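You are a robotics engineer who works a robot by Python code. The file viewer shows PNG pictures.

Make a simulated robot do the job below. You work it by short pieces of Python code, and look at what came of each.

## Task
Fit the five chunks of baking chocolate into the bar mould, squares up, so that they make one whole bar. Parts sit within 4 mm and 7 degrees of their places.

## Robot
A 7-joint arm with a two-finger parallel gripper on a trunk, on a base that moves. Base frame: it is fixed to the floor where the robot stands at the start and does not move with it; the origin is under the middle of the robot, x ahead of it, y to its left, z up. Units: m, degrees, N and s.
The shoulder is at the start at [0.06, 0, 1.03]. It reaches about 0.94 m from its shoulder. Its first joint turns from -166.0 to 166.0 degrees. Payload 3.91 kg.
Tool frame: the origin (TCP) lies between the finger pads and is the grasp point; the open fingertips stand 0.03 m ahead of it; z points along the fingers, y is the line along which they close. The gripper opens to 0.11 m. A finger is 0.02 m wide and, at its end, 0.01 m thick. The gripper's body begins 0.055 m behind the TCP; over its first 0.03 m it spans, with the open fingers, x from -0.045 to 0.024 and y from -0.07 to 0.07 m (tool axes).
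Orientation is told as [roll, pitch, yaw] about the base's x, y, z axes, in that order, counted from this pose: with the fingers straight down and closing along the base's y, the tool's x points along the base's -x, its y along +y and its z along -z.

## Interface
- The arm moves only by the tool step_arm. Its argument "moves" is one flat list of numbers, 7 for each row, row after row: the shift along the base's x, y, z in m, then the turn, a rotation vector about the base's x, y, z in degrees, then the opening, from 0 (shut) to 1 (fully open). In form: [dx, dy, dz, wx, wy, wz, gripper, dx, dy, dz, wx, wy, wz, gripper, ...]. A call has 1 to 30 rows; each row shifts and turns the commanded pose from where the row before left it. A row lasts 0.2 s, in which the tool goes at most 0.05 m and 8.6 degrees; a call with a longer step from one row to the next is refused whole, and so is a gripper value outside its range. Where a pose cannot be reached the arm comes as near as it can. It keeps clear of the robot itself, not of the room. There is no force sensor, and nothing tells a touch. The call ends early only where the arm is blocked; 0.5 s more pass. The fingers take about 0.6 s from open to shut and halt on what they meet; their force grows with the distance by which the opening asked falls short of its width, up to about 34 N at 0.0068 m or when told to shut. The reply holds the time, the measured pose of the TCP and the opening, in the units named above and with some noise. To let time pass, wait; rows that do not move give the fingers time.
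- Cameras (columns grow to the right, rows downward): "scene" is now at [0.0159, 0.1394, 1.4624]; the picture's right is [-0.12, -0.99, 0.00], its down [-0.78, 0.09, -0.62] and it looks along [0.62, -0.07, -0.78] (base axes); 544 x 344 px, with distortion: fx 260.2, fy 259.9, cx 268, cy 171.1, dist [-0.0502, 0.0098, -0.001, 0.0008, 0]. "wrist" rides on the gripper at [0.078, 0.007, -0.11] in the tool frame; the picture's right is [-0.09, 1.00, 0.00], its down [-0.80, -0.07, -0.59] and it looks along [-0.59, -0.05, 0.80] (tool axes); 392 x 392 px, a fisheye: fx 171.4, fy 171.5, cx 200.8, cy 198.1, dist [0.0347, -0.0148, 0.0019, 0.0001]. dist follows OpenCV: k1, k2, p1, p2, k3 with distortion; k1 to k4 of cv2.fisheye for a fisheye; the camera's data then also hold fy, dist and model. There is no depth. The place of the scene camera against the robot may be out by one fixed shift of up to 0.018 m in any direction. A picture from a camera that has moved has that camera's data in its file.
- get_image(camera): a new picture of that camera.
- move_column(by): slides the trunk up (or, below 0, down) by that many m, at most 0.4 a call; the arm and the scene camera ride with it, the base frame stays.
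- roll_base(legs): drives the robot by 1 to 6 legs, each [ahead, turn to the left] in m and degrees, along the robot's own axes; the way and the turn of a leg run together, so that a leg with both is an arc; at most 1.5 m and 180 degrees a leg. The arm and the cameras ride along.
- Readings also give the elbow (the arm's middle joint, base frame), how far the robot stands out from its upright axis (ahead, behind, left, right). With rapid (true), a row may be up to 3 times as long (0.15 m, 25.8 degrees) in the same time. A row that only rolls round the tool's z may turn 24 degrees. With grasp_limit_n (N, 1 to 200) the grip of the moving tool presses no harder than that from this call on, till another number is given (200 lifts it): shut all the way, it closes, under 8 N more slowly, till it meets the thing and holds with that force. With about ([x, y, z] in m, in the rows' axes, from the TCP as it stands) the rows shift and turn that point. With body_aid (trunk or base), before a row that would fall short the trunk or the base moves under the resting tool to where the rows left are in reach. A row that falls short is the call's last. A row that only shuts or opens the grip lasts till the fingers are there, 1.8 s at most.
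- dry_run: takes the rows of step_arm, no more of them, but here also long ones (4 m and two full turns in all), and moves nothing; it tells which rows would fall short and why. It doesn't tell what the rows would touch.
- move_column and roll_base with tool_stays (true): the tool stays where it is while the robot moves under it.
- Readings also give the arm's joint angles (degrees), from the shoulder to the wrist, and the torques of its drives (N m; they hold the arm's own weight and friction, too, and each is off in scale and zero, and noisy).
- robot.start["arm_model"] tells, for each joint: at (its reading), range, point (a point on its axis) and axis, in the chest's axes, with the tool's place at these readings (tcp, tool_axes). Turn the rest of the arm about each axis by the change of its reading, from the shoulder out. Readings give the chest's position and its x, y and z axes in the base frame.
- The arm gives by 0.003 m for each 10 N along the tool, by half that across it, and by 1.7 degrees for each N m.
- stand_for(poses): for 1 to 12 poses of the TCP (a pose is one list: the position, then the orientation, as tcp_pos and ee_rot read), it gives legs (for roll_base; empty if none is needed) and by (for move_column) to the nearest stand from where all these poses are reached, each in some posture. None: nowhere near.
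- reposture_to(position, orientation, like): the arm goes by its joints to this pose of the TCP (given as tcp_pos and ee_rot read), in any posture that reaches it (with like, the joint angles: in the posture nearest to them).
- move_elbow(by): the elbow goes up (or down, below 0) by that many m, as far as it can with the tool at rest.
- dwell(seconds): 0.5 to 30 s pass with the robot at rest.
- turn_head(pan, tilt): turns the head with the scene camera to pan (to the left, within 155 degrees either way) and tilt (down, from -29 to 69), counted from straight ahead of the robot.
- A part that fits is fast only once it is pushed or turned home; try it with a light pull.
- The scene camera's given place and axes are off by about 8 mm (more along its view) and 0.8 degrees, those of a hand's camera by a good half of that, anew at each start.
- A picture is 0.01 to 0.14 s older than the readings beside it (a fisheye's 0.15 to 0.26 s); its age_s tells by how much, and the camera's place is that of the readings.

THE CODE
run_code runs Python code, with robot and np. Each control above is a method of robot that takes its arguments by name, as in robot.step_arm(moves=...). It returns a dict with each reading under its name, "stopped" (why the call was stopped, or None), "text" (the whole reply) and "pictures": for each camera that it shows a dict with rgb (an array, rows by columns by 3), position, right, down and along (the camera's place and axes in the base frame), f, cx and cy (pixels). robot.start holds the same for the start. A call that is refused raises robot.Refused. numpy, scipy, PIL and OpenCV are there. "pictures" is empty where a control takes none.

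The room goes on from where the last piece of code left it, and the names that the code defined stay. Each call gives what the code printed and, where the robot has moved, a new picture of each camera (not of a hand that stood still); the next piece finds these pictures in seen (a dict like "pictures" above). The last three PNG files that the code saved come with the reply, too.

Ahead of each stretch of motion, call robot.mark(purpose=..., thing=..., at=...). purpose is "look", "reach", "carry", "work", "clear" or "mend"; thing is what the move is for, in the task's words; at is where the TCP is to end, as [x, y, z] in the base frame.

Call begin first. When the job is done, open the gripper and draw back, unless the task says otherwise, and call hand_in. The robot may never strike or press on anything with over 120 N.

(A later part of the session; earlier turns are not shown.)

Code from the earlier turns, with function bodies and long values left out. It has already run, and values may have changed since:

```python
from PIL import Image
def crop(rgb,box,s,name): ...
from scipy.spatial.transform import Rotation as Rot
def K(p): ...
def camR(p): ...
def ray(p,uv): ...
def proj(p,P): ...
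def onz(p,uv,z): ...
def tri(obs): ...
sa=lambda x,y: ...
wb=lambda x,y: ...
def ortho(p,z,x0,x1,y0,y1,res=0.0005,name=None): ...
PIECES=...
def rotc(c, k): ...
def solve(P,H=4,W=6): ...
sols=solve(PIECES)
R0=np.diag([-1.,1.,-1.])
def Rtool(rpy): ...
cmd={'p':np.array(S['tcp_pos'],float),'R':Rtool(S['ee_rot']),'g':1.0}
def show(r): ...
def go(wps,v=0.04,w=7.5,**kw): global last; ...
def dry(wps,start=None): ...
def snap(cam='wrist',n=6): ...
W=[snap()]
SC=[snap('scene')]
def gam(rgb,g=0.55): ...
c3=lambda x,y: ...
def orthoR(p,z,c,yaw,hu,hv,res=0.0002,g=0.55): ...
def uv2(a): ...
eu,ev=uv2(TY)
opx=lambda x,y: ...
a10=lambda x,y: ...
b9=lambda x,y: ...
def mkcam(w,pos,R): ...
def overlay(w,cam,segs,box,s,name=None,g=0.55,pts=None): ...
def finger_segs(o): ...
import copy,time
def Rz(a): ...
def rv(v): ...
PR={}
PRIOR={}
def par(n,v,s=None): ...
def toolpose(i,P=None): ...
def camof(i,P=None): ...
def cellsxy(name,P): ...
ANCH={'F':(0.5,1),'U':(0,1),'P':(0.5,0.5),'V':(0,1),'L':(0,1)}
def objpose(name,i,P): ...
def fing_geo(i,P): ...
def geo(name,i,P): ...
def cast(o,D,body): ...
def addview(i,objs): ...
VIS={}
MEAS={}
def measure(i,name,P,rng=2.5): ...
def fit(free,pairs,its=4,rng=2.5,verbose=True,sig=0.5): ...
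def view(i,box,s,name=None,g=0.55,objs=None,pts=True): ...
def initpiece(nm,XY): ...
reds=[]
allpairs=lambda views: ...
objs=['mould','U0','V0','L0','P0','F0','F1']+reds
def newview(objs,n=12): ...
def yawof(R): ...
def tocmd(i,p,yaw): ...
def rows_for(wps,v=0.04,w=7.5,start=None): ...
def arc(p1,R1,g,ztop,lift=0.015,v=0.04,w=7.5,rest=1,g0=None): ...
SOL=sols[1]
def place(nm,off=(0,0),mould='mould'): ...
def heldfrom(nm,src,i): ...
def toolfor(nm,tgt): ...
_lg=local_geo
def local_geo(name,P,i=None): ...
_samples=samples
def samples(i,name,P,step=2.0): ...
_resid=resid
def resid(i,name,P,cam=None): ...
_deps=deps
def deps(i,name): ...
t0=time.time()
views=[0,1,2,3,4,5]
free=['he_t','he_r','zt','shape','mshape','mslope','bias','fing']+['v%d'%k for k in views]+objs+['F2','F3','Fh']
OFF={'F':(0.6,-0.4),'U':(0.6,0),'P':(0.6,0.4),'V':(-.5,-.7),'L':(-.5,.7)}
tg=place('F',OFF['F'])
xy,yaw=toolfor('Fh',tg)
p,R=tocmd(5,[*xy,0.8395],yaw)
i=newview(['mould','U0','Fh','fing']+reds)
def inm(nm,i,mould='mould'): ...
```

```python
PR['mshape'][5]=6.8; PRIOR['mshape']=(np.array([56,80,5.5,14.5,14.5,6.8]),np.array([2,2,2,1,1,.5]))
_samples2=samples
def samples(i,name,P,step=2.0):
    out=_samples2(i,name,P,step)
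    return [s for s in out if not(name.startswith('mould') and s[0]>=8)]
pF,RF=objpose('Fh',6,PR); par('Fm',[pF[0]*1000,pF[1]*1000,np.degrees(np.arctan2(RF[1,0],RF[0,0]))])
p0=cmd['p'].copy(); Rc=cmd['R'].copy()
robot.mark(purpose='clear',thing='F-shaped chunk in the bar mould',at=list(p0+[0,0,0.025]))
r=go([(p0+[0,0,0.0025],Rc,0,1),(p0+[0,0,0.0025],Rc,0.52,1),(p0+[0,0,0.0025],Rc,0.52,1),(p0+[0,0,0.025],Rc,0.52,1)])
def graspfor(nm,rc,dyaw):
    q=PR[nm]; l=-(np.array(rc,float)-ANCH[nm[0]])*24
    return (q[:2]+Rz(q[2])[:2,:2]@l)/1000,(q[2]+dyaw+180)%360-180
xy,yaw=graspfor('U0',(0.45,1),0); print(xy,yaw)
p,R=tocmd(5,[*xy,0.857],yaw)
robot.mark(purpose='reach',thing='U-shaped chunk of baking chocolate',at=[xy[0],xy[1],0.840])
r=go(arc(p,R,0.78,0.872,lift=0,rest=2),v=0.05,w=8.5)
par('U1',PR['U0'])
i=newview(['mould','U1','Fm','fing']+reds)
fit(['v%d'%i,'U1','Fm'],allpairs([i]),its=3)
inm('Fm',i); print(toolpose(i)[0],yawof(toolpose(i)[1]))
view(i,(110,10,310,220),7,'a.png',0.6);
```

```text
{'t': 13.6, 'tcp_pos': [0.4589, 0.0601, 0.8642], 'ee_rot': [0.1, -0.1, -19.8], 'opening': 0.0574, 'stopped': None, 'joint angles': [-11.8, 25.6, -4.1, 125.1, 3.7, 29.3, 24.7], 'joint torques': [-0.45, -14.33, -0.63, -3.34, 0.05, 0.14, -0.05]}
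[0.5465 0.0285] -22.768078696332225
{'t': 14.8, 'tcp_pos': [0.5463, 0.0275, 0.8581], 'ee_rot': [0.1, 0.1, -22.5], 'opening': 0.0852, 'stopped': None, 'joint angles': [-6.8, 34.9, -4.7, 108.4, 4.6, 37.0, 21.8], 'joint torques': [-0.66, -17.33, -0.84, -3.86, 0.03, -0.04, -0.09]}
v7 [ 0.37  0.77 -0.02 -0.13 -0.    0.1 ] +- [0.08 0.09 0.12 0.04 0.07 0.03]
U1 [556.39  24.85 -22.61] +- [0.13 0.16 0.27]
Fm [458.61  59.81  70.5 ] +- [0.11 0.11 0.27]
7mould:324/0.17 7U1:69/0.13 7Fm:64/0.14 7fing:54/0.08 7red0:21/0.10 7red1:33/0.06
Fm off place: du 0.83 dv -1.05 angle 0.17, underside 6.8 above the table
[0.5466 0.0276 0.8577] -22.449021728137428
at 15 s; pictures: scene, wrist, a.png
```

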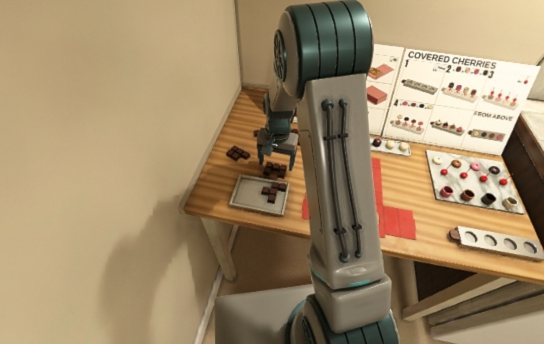

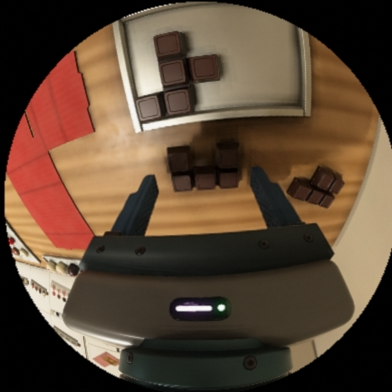

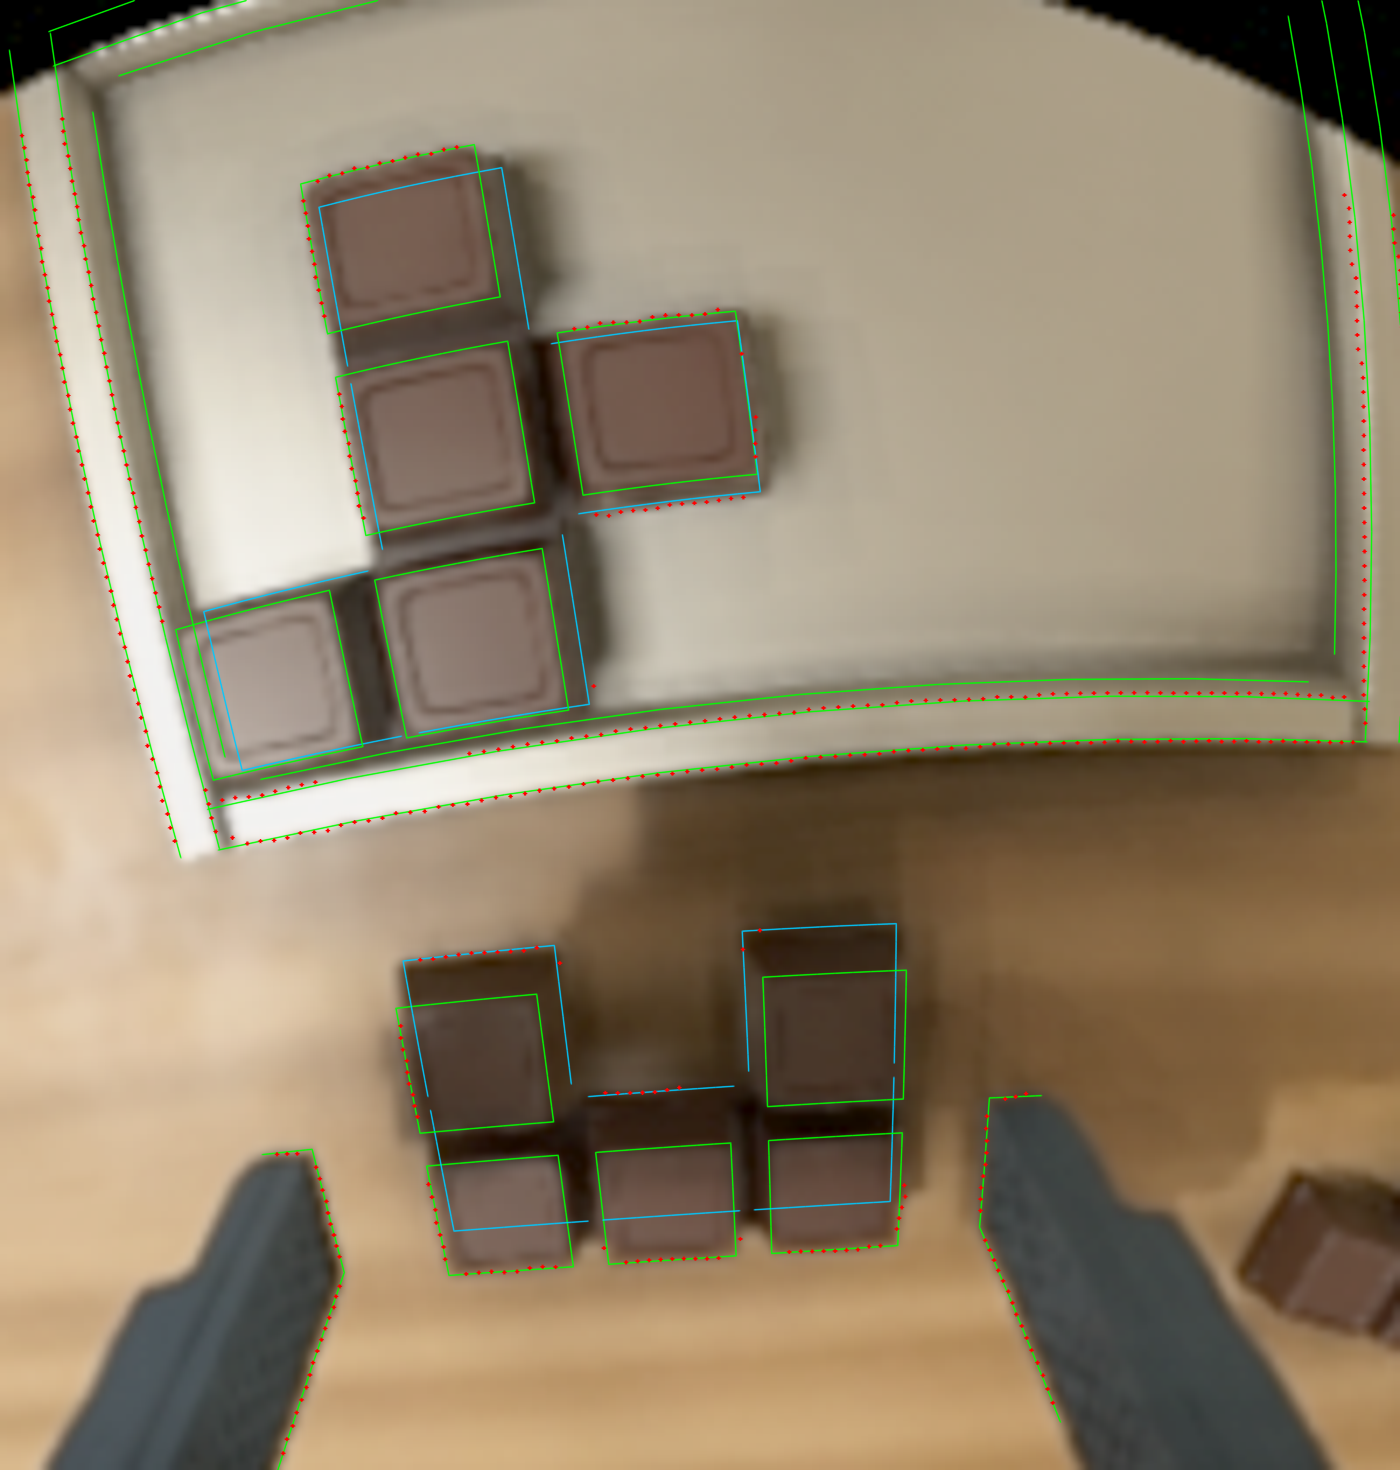

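```python
xy,yaw=graspfor('U1',(0.45,1),0)
p,R=tocmd(7,[*xy,0.8395],yaw)
r=go([(p+[0,0,0.006],R,cmd['g'],1),(p,R,cmd['g'],1),(p,R,cmd['g'],1)])
r=go([(p,R,0,1),(p,R,0,1)],grasp_limit_n=15)
par('U2',PR['U1'])
i=newview(['mould','U2','Fm','fing']+reds)
fit(['v%d'%i,'U2'],allpairs([i]),its=3)
print(toolpose(i)[0],yawof(toolpose(i)[1]))
heldfrom('Uh','U2',i)
view(i,(130,110,280,230),10,'a.png',0.5);
```

```text
{'t': 15.7, 'tcp_pos': [0.5481, 0.0294, 0.839], 'ee_rot': [0.2, 0.0, -22.5], 'opening': 0.0852, 'stopped': None, 'joint angles': [-6.8, 37.0, -4.5, 108.6, 4.8, 34.6, 21.8], 'joint torques': [-0.04, -16.85, -0.62, -3.87, 0.09, -0.04, -0.05]}
{'t': 17.1, 'tcp_pos': [0.5483, 0.0295, 0.8386], 'ee_rot': [0.0, -0.1, -22.8], 'opening': 0.0687, 'stopped': None, 'joint angles': [-7.0, 37.0, -4.6, 108.5, 4.9, 34.6, 22.1], 'joint torques': [-0.29, -17.42, -0.28, -4.15, 0.06, 0.02, -0.08]}
v8 [ 1.    0.74 -0.63 -0.23 -0.02  0.12] +- [0.05 0.07 0.11 0.04 0.07 0.03]
U2 [556.4   25.35 -22.32] +- [0.14 0.2  0.26]
8mould:345/0.18 8U2:50/0.12 8Fm:69/0.11 8fing:24/0.09 8red0:20/0.14 8red1:27/0.14
[0.5469 0.0294 0.8389] -22.79977513738992
Uh [ 10.2868   0.0816   0.4837 -37.6105   0.       0.    ]
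at 17 s; pictures: scene, wrist, a.png
```

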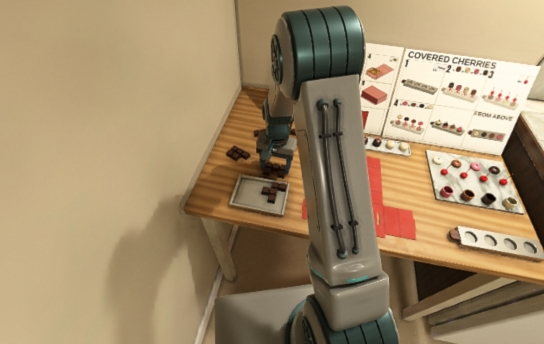

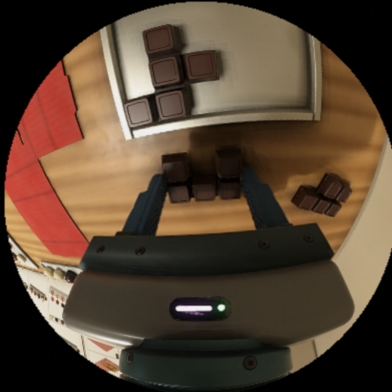

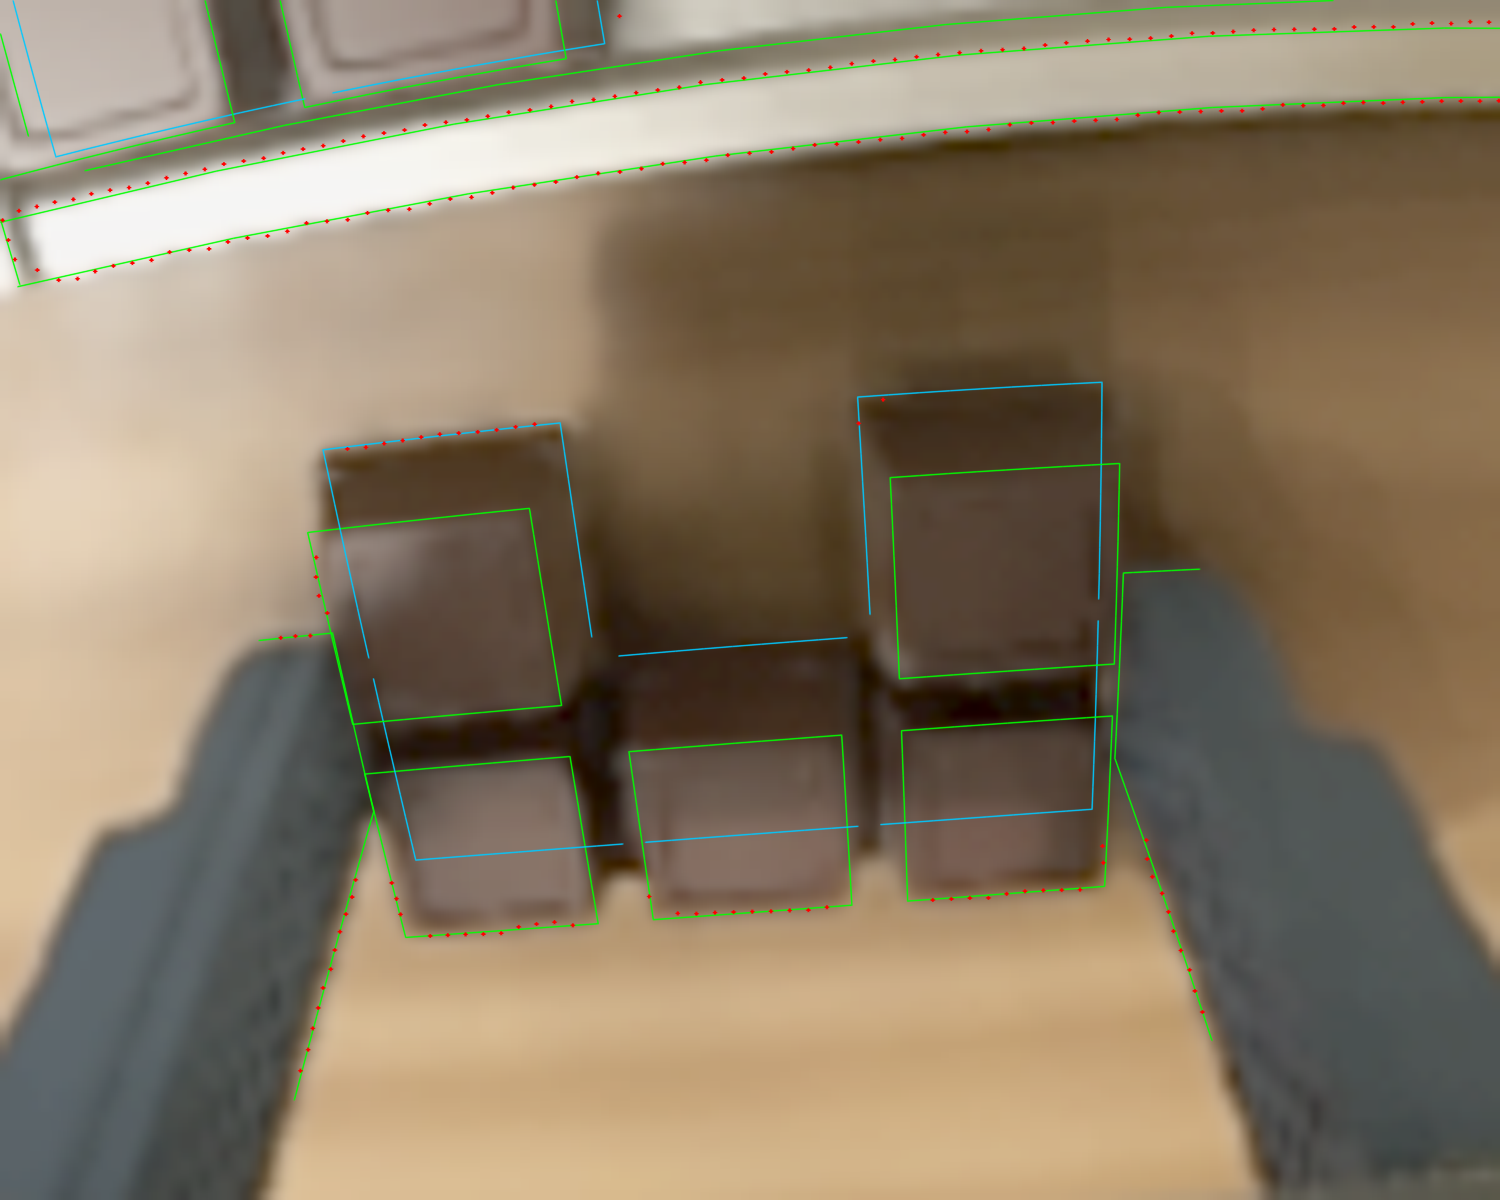

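```python
OFF['U']=(0.7,-0.1)
tg=place('U',OFF['U']); xy,yaw=toolfor('Uh',tg); print(tg,xy,yaw)
p,R=tocmd(5,[*xy,0.865],yaw)
robot.mark(purpose='carry',thing='U-shaped chunk into the bar mould',at=[xy[0],xy[1],0.846])
r=go(arc(p,R,0,0.882,lift=0.028,rest=2),v=0.05,w=8.5)
i=newview(['mould','Fm','Uh','P0','fing']+reds)
fit(['v%d'%i,'Uh'],allpairs([i]),its=3)
inm('Uh',i); inm('Fm',i); print(toolpose(i)[0],yawof(toolpose(i)[1]))
view(i,(110,60,310,240),7,'a.png',0.5);
```

```text
[470.9287  94.6449  70.3315] [0.4675 0.085 ] 69.84772960299281
{'t': 20.8, 'tcp_pos': [0.4675, 0.0837, 0.8648], 'ee_rot': [-0.1, 0.1, 70.1], 'opening': 0.0687, 'stopped': None, 'joint angles': [3.4, 28.0, 17.8, 122.5, -16.1, 31.7, -43.8], 'joint torques': [-0.04, -14.33, 0.66, -3.65, 0.16, -0.01, -0.03]}
v9 [ 1.42  0.92  0.32 -0.   -0.01  0.04] +- [0.1  0.08 0.14 0.07 0.08 0.04]
Uh [ 10.4    0.02   0.07 -37.7    0.03  -0.1 ] +- [0.22 0.18 0.32 0.34 0.52 0.46]
9mould:278/0.15 9Fm:79/0.34 9Uh:83/0.11 9P0:2/0.71 9fing:27/0.07 9red0:8/0.42 9red2:4/0.13
Uh off place: du 1.52 dv -0.81 angle -0.13, underside 26.2 above the table
Fm off place: du 0.83 dv -1.05 angle 0.17, underside 6.8 above the table
[0.4679 0.084  0.8652] 70.12834759682983
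at 21 s; pictures: scene, wrist, a.png
```

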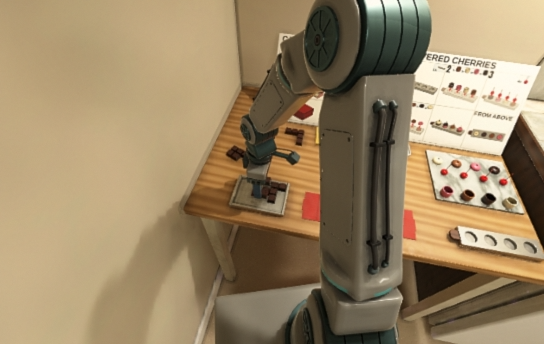

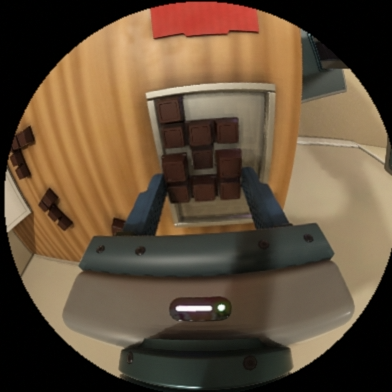

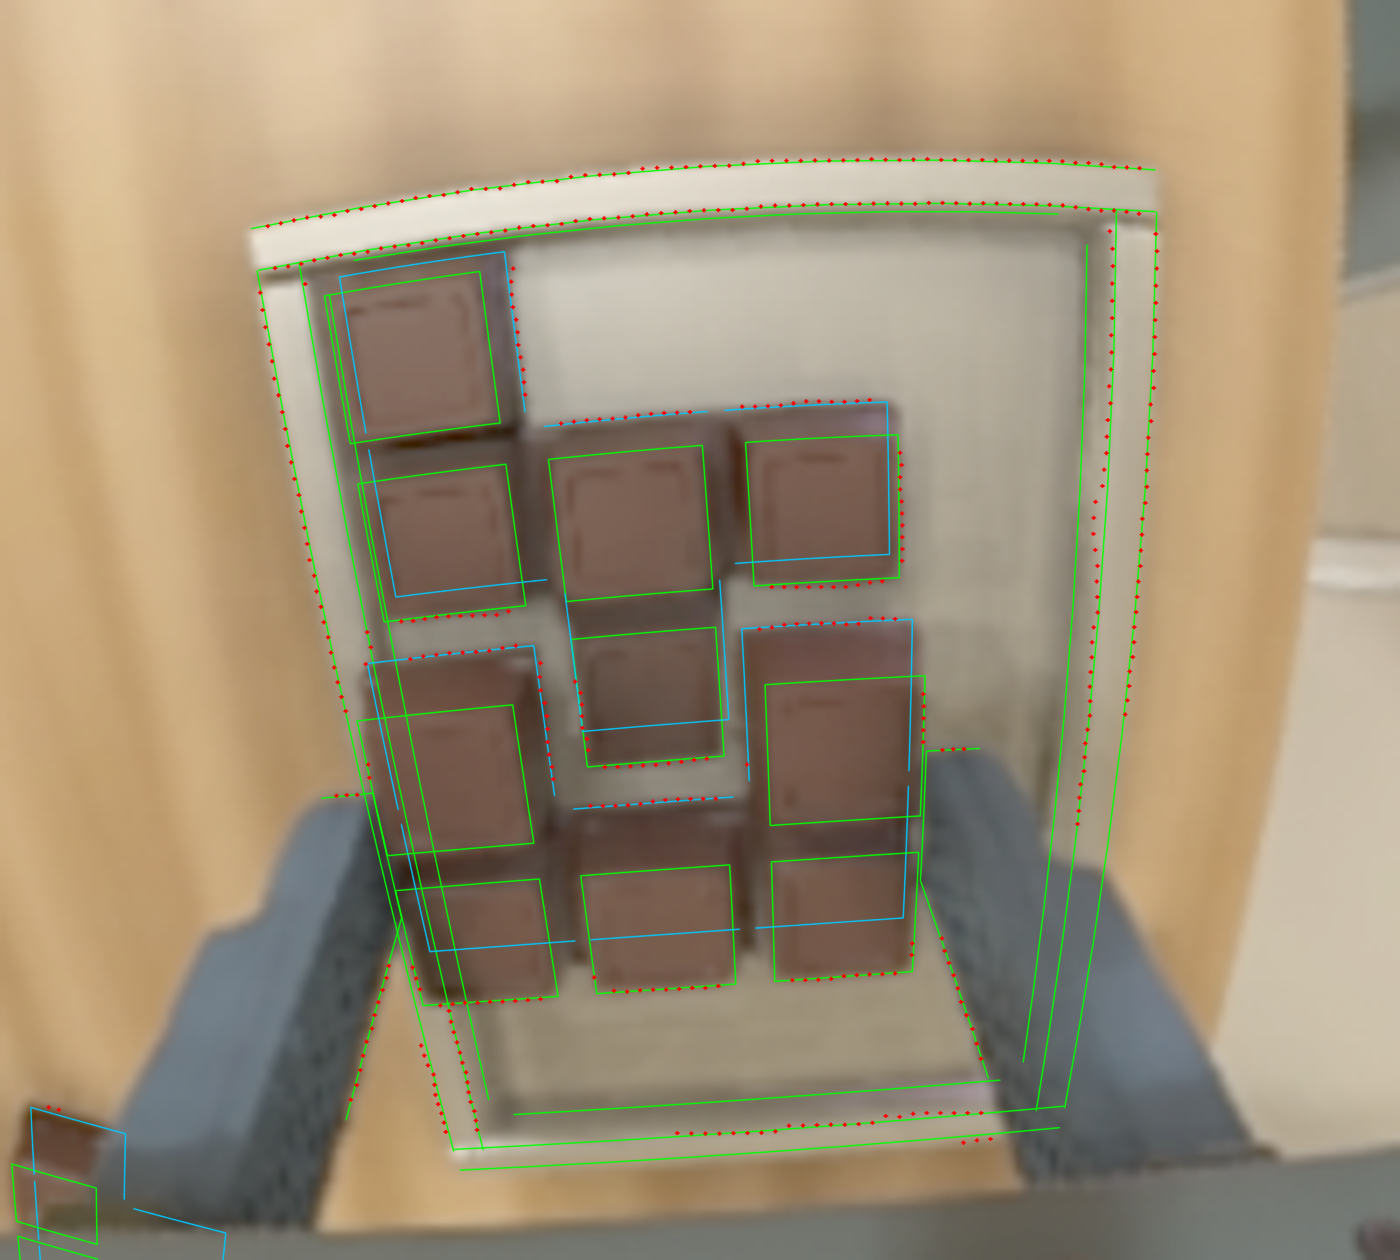

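```python
VIS[9].remove('P0')
t0=time.time()
views=list(range(10))
free=['he_t','he_r','zt','shape','mshape','bias','fing']+['v%d'%k for k in views]+objs+['F2','F3','Fh','Fm','U1','U2','Uh']
fit(free,allpairs(views),its=2,rng=1.8); print(time.time()-t0)
inm('Uh',9); inm('Fm',9); inm('Fh',6)
for k in views: print(k,toolpose(k)[0]-W[k]['cmd']['p'],toolpose(k)[0]-W[k]['tcp'])
view(9,(110,60,310,240),7,'a.png',0.5);
```

```text
he_t [-0.   -1.46  4.48] +- [0.26 0.26 0.51]
he_r [ 0.13  0.05 -0.07] +- [0.05 0.05 0.07]
zt [801.52] +- [0.53]
shape [23.92 11.31  9.72 14.4 ] +- [0.06 0.09 0.1  0.2 ]
mshape [56.19 80.22  5.51 14.6  14.32  7.28] +- [0.11 0.16 0.09 0.18 0.29 0.26]
bias [0.07 0.23] +- [0.07 0.04]
fing [ 0.83 -0.12 29.28  9.75 -0.35] +- [0.12 0.23 0.51 0.08 0.21]
v0 [ 0.68 -0.06  0.61 -0.05 -0.12  0.02] +- [0.4  0.41 0.43 0.06 0.06 0.06]
v1 [-0.81 -0.02 -0.39  0.04  0.2   0.  ] +- [0.26 0.26 0.26 0.06 0.06 0.04]
v2 [-0.49  0.24  0.23  0.02  0.02 -0.03] +- [0.27 0.26 0.22 0.07 0.05 0.05]
v3 [ 0.37 -0.28 -0.09  0.02 -0.17  0.06] +- [0.24 0.24 0.21 0.07 0.05 0.04]
v4 [-0.38 -0.56 -0.14 -0.   -0.04  0.01] +- [0.24 0.24 0.22 0.07 0.05 0.05]
v5 [-0.83 -0.31 -0.41 -0.01  0.   -0.13] +- [0.22 0.21 0.2  0.06 0.07 0.04]
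v6 [ 0.29 -0.2  -0.23 -0.02  0.01 -0.04] +- [0.22 0.21 0.2  0.06 0.07 0.04]
v7 [-0.08  0.48  0.22 -0.03  0.01  0.07] +- [0.19 0.19 0.2  0.05 0.07 0.04]
v8 [ 0.5   0.45 -0.35 -0.13 -0.02  0.08] +- [0.18 0.19 0.21 0.05 0.07 0.04]
v9 [ 0.75  0.25  0.55 -0.03  0.01  0.03] +- [0.33 0.34 0.22 0.07 0.08 0.05]
mould [454.76  87.08 -19.73] +- [0.27 0.26 0.07]
U0 [556.38  24.   -22.8 ] +- [0.31 0.3  0.23]
V0 [713.92 -68.43 -20.75] +- [0.53 0.43 0.22]
L0 [726.12  45.84   5.58] +- [0.57 0.45 0.36]
P0 [635.53 154.01 -42.4 ] +- [0.5  0.45 0.5 ]
F0 [575.84 -89.45  21.49] +- [0.58 0.45 0.66]
F1 [553.97 -68.17  22.41] +- [0.33 0.36 0.29]
F2 [554.02 -68.29  21.96] +- [0.32 0.34 0.26]
F3 [554.73 -67.75  22.23] +- [0.35 0.34 0.32]
Fh [  0.37  -0.16  89.94 -34.5   -0.17   0.13] +- [0.35 0.3  0.34 0.51 0.54 0.46]
Fm [458.49  59.39  70.44] +- [0.26 0.25 0.14]
U1 [556.33  24.14 -22.59] +- [0.33 0.3  0.28]
U2 [556.38  24.61 -22.31] +- [0.33 0.33 0.27]
Uh [ 11.02  -0.39   0.18 -37.75   0.05   0.02] +- [0.35 0.27 0.33 0.5  0.53 0.47]
0mould:178/0.12 0P0:24/0.17 0U0:22/0.08 0fing:48/0.10 0red0:10/0.09 0red1:20/0.11 0red2:11/0.06 1mould:346/0.21 1P0:45/0.08 1U0:52/0.11 1L0:41/0.10 1V0:40/0.18 1F0:38/0.08 1fing:54/0.06 1red0:17/0.23 1red1:39/0.06 1red2:18/0.11 2mould:87/0.20 2U0:48/0.18 2L0:53/0.14 2V0:54/0.04 2F1:79/0.34 2fing:53/0.15 2red0:26/0.14 2red1:41/0.06 2red2:19/0.06 3mould:148/0.13 3U0:9/1.36 3V0:57/0.12 3F2:94/0.28 3red0:26/0.08 3red1:17/0.08 3red2:25/0.21 4mould:134/0.12 4U0:25/0.38 4V0:46/0.09 4F3:52/0.15 4fing:16/0.18 4red0:26/0.13 4red1:18/0.05 4red2:24/0.22 5mould:381/0.14 5U0:15/0.24 5Fh:66/0.15 5fing:19/0.13 5red0:19/0.08 5red1:5/0.03 5red2:21/0.16 6mould:415/0.15 6Fh:44/0.13 6fing:18/0.17 6red0:20/0.07 6red1:2/0.16 6red2:21/0.11 7mould:321/0.17 7U1:73/0.17 7Fm:65/0.10 7fing:54/0.09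 7red0:21/0.07 7red1:32/0.02 8mould:330/0.17 8U2:54/0.10 8Fm:72/0.09 8fing:24/0.08 8red0:20/0.12 8red1:27/0.05 9mould:278/0.16 9Fm:77/0.12 9Uh:86/0.11 9fing:27/0.06 9red0:8/0.20 9red2:4/0.12
29.153157711029053
Uh off place: du 1.50 dv -0.39 angle 0.02, underside 26.2 above the table
Fm off place: du 0.86 dv -0.80 angle 0.17, underside 7.3 above the table
Fh off place: du 0.85 dv -0.70 angle 0.37, underside 7.0 above the table
0 [ 0.0004 -0.0002 -0.0012] [ 0.0004 -0.0002 -0.0012]
1 [ 0.0004 -0.0005 -0.0004] [ 0.0004 -0.0001  0.0006]
2 [-0.0001  0.0003  0.0002] [-0.0018  0.0002  0.0004]
3 [-0.      0.0003 -0.0007] [-0.0013  0.0004  0.0012]
4 [0.0007 0.     0.    ] [-0.0005  0.0007  0.0007]
5 [ 0.0005  0.0001 -0.0009] [-0.0008  0.      0.0004]
6 [ 0.0003 -0.      0.0025] [-0.0009  0.      0.0018]
7 [ 0.0005 -0.0007 -0.0001] [-0.0002 -0.0001 -0.0002]
8 [ 0.001  -0.0003 -0.0006] [-0.0019 -0.0004  0.0006]
9 [ 0.0007 -0.0013 -0.0006] [-0.0003 -0.0004  0.0006]
at 21 s; pictures: a.png
```

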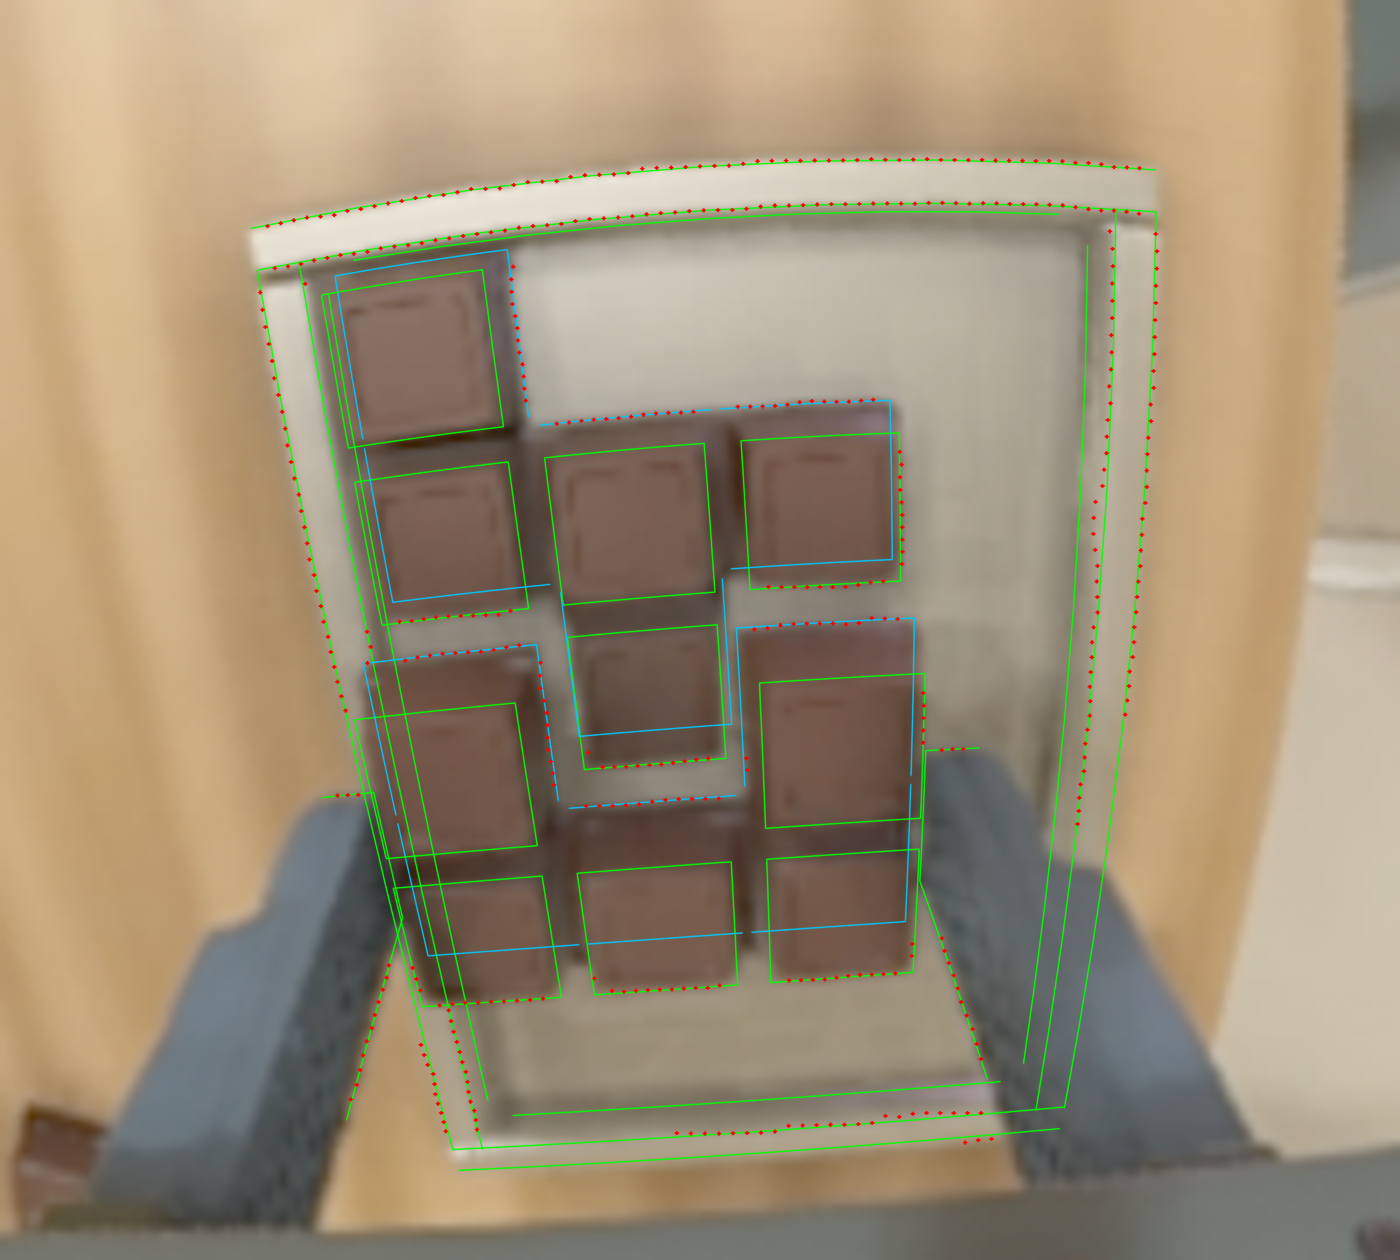

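```python
def aim(nm,i,off,hb,ang=0.0,gain=1.0):
    """command that puts the held chunk at its place + off, its underside hb mm above the mould floor"""
    tg=place(nm[0],off); tg[2]+=ang
    p,R=objpose(nm,i,PR); pt,Rt=toolpose(i); c=W[i]['cmd']
    da=(tg[2]-np.degrees(np.arctan2(R[1,0],R[0,0]))+180)%360-180
    tp=np.r_[tg[:2],PR['zt'][0]+PR['mshape'][5]+hb]/1000
    d=tp+Rz(da)@(pt-p)-pt; d[:2]*=gain
    return c['p']+d, Rz(da*gain)@c['R']
OFF['U']=(0.7,0.0)
p,R=aim('Uh',9,OFF['U'],9.0,0.05)
r=go([(p+[0,0,0.005],R,0,1),(p,R,0,1),(p,R,0,2)])
i=newview(['mould','Fm','Uh','fing']+reds)
fit(['v%d'%i,'Uh'],allpairs([i]),its=2,rng=2)
inm('Uh',i); inm('Fm',i); print(toolpose(i)[0]-cmd['p'],yawof(toolpose(i)[1]))
view(i,(130,70,290,220),9,'a.png',0.5);
```

```text
{'t': 21.7, 'tcp_pos': [0.467, 0.0851, 0.8539], 'ee_rot': [-0.1, 0.1, 70.0], 'opening': 0.0687, 'stopped': None, 'joint angles': [2.7, 29.2, 17.1, 122.8, -16.7, 30.2, -42.9], 'joint torques': [-0.28, -14.97, 0.77, -3.46, 0.04, 0.07, -0.09]}
v10 [ 0.47  1.1  -0.24  0.    0.    0.03] +- [0.09 0.07 0.15 0.08 0.08 0.04]
Uh [ 11.03  -0.44   0.18 -37.62   0.09   0.  ] +- [0.52 0.32 0.51 0.65 0.59 0.5 ]
10mould:263/0.14 10Fm:48/0.10 10Uh:35/0.08 10fing:23/0.07 10red0:6/0.10 10red2:2/0.29
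Uh off place: du 0.39 dv -0.08 angle -0.18, underside 16.2 above the table
Fm off place: du 0.86 dv -0.80 angle 0.17, underside 7.3 above the table
[ 0.0003 -0.0012 -0.0008] 69.91246422524587
at 22 s; pictures: scene, wrist, a.png
```

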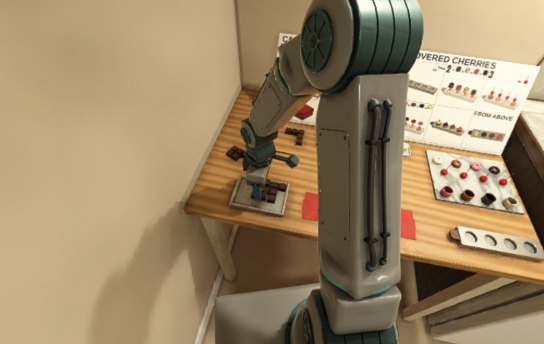

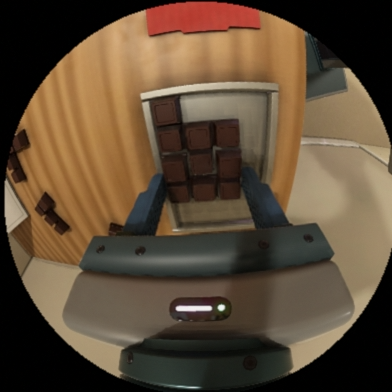

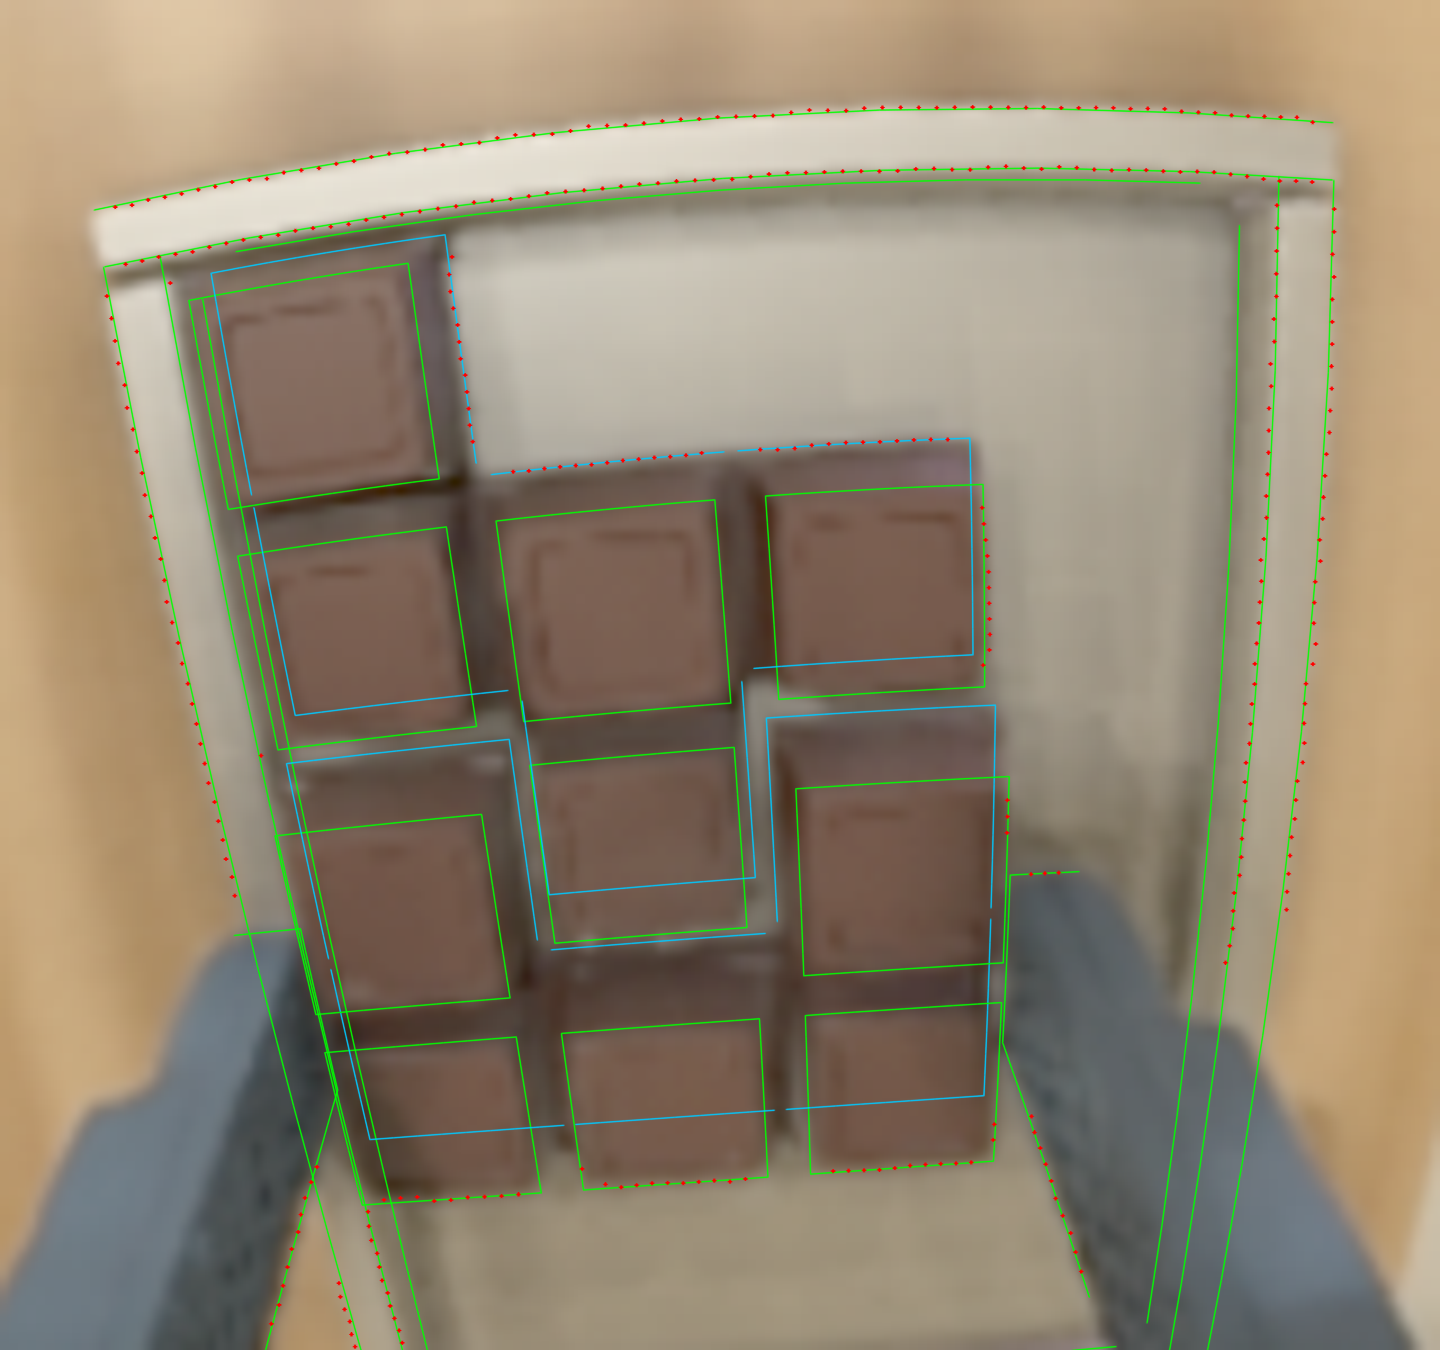

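```python
p,R=aim('Uh',10,OFF['U'],0.2,0.05,gain=0.7)
r=go([(p,R,0,2),(p,R,0,2)])
i=newview(['mould','Fm','Uh','fing']+reds)
fit(['v%d'%i],allpairs([i]),its=2,rng=2)
inm('Uh',i); print(toolpose(i)[0]-cmd['p'],yawof(toolpose(i)[1]))
view(i,(130,70,290,220),9,'a.png',0.5);
c=onz(camof(2),[c3(1100,460),c3(880,668)],0.8015); print('card foot u,v',[(q[:2]@eu,q[:2]@ev) for q in c])
sc=SC[2]
for uv in[(270,119),(274.5,78),(279,35)]:
    d=ray(sc,uv)[0]; o=sc['position']
    if uv[1]==119: X=onz(sc,uv,0.8015)[0]; v0=X[:2]@ev
    X=o+d*(v0-o[:2]@ev)/(d[:2]@ev); print(X[:2]@eu,X[:2]@ev,X[2])
crop(SC[2]['rgb'],(220,20,340,150),8,'b.png')
print('V',[ (x[:2]@eu,x[:2]@ev) for x in [graspfor('V0',(1,2),90)[0],graspfor('P0',(0,1),0)[0],graspfor('L0',(0,1),-90)[0]]])
```

```text
{'t': 22.6, 'tcp_pos': [0.4682, 0.0839, 0.8472], 'ee_rot': [0.0, 0.1, 70.0], 'opening': 0.0687, 'stopped': None, 'joint angles': [2.3, 30.2, 16.6, 122.8, -17.3, 29.1, -42.6], 'joint torques': [-0.39, -14.36, 0.71, -2.88, 0.04, -0.05, -0.03]}
v11 [-0.52 -0.04 -0.03 -0.01  0.02  0.01] +- [0.09 0.06 0.14 0.08 0.08 0.04]
11mould:258/0.17 11Fm:50/0.14 11Uh:34/0.09 11fing:18/0.11 11red0:5/0.14 11red2:1/0.28
Uh off place: du 0.47 dv -0.67 angle -0.15, underside 8.3 above the table
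[-0.     -0.0017  0.    ] 69.94339482999398
card foot u,v [(np.float64(0.7624822058740123), np.float64(0.27951395001375173)), (np.float64(0.7636900757620022), np.float64(0.10906530723139259))]
0.7309804088885704 0.29604240930402587 0.8014999999999999
0.8051336688317985 0.29604240930402587 0.9331608993638464
0.8704183840628541 0.29604240930402587 1.0595425128927425
V [(np.float64(0.6725787725435718), np.float64(0.14446840644704673)), (np.float64(0.5570149085264772), np.float64(0.33675311999402596)), (np.float64(0.6716359198891274), np.float64(0.2797409185230241))]
at 23 s; pictures: scene, wrist, a.png, b.png
```

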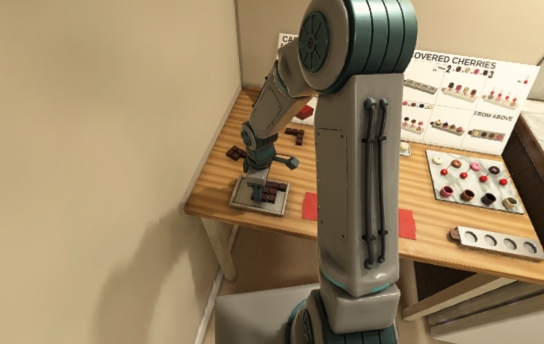

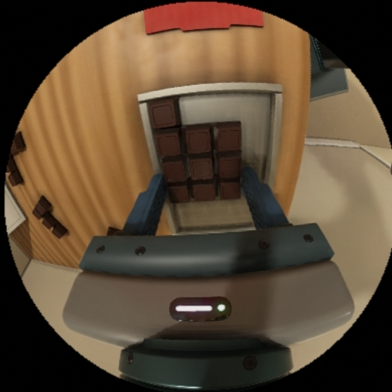

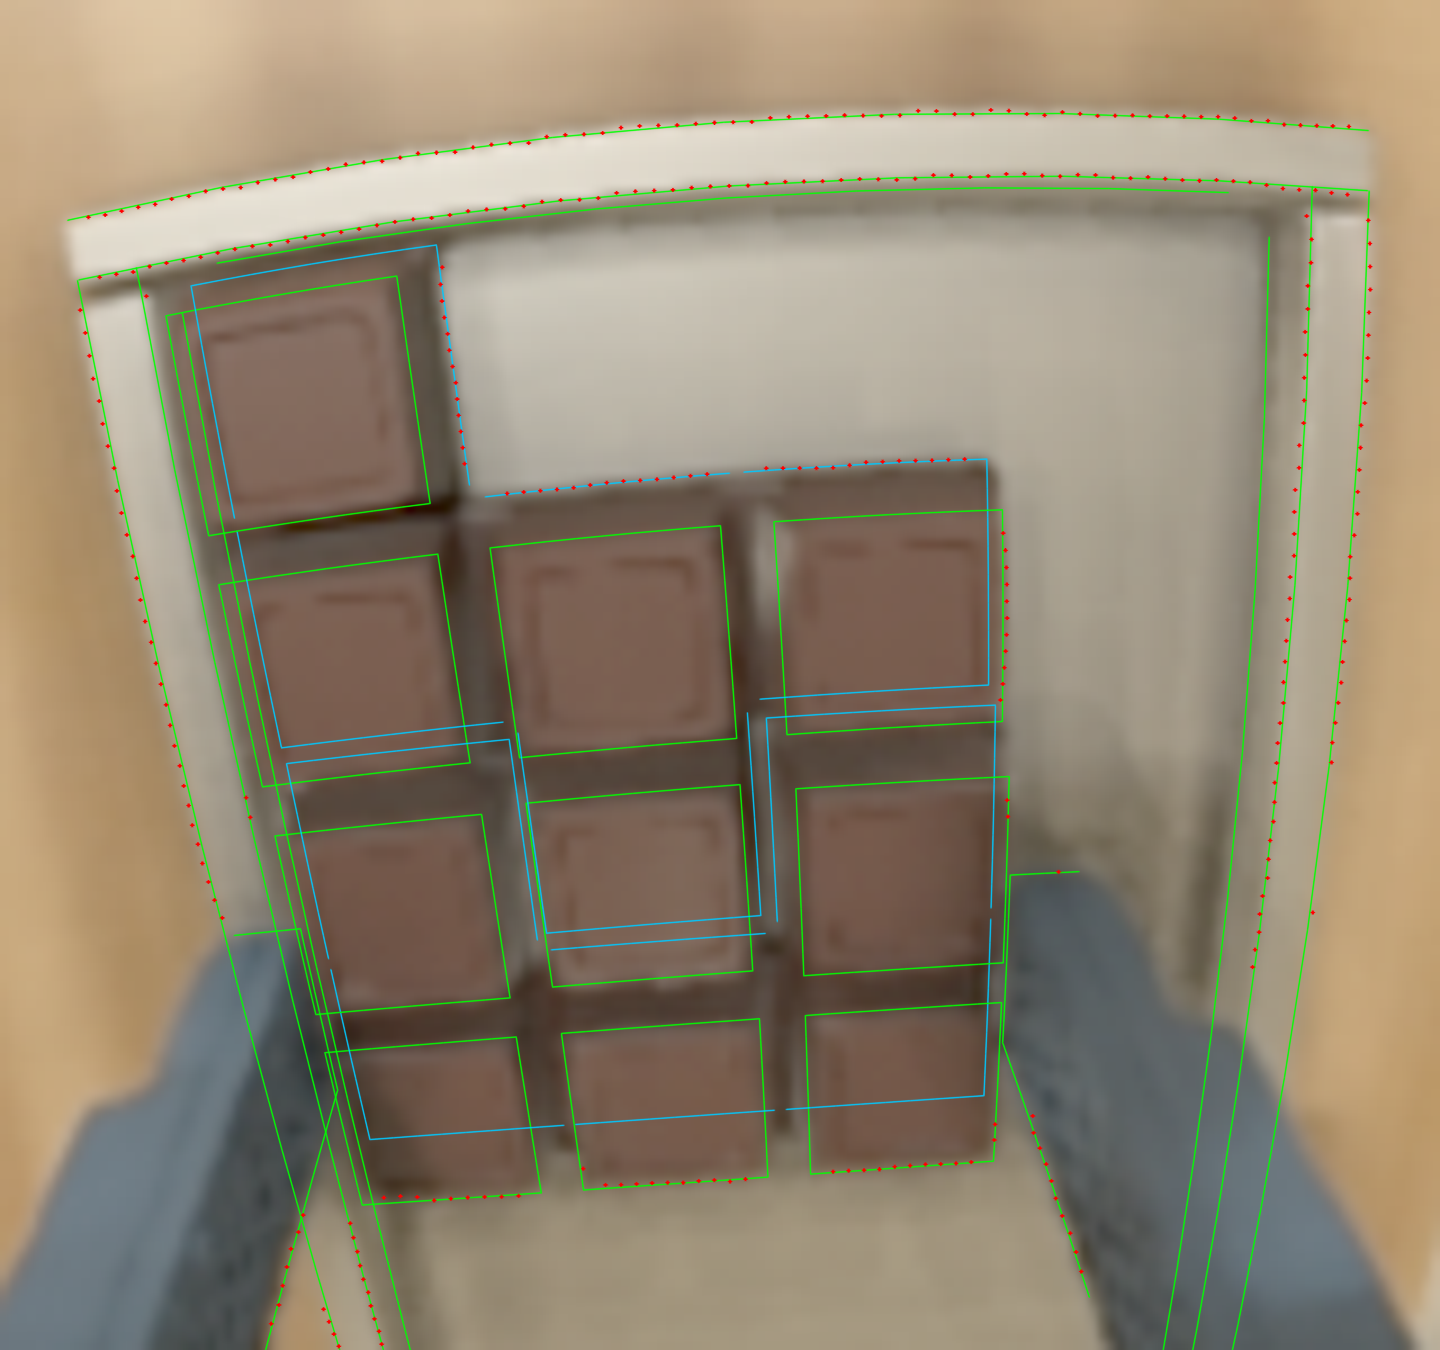

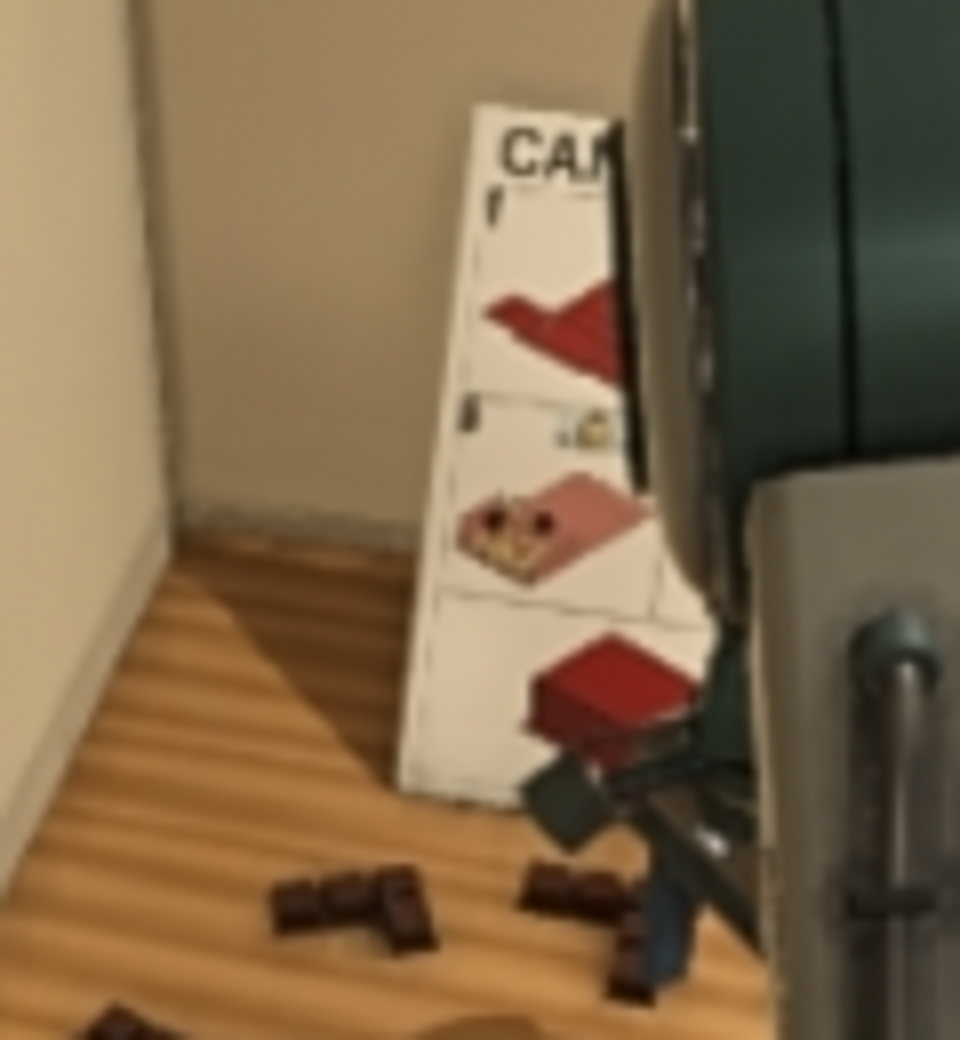

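```python
def settle(nm,i):
    p_,R_=objpose(nm+'h',i,PR); par(nm+'m',[p_[0]*1000,p_[1]*1000,np.degrees(np.arctan2(R_[1,0],R_[0,0]))])
def release(g,what,up=0.022,dz=0.0003):
    p0=cmd['p'].copy(); Rc=cmd['R'].copy()
    robot.mark(purpose='clear',thing=what,at=list(p0+[0,0,up]))
    return go([(p0+[0,0,dz],Rc,g,1),(p0+[0,0,dz],Rc,g,1),(p0+[0,0,dz],Rc,g,1),(p0+[0,0,up],Rc,g,1)])
settle('U',11)
xy,yaw=graspfor('V0',(1,2),90); print(xy,yaw)
p,R=tocmd(9,[*xy,0.857],yaw)
print(dry([(p,R,0.78),(p-[0,0,0.02],R,0.78)]))
release(0.72,'U-shaped chunk in the bar mould')
robot.mark(purpose='reach',thing='V-shaped chunk of baking chocolate',at=[xy[0],xy[1],0.840])
r=go(arc(p,R,0.78,0.885,lift=0,rest=2),v=0.05,w=8.5)
par('V1',PR['V0'])
i=newview(['V1','L0','fing'])
fit(['V1'],allpairs([i]),its=3)
print(toolpose(i)[0],yawof(toolpose(i)[1]))
view(i,(110,90,310,240),7,'a.png',0.6);
crop(gam(snap('scene',10)['rgb']),(215,115,315,225),9,'b.png')
```

```text
[ 0.683  -0.0824] 69.25059253691308
every row is in reach
{'t': 24.1, 'tcp_pos': [0.4677, 0.0842, 0.8683], 'ee_rot': [0.0, 0.1, 70.3], 'opening': 0.0797, 'stopped': None, 'joint angles': [3.6, 27.5, 18.2, 122.5, -15.8, 32.1, -44.1], 'joint torques': [0.42, -14.71, 0.7, -3.08, 0.16, 0.07, -0.15]}
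{'t': 26.4, 'tcp_pos': [0.6833, -0.083, 0.856], 'ee_rot': [-0.1, 0.0, 69.3], 'opening': 0.0857, 'stopped': None, 'joint angles': [17.1, 53.0, 16.7, 73.9, -16.1, 55.3, -66.8], 'joint torques': [-0.65, -21.62, 1.24, -4.91, -0.01, -0.07, -0.06]}
V1 [713.1  -69.51 -20.31] +- [0.14 0.16 0.26]
12V1:81/0.16 12fing:46/0.15
[ 0.6818 -0.0829  0.8566] 69.26314054358694
at 26 s; pictures: scene, wrist, a.png, b.png
```

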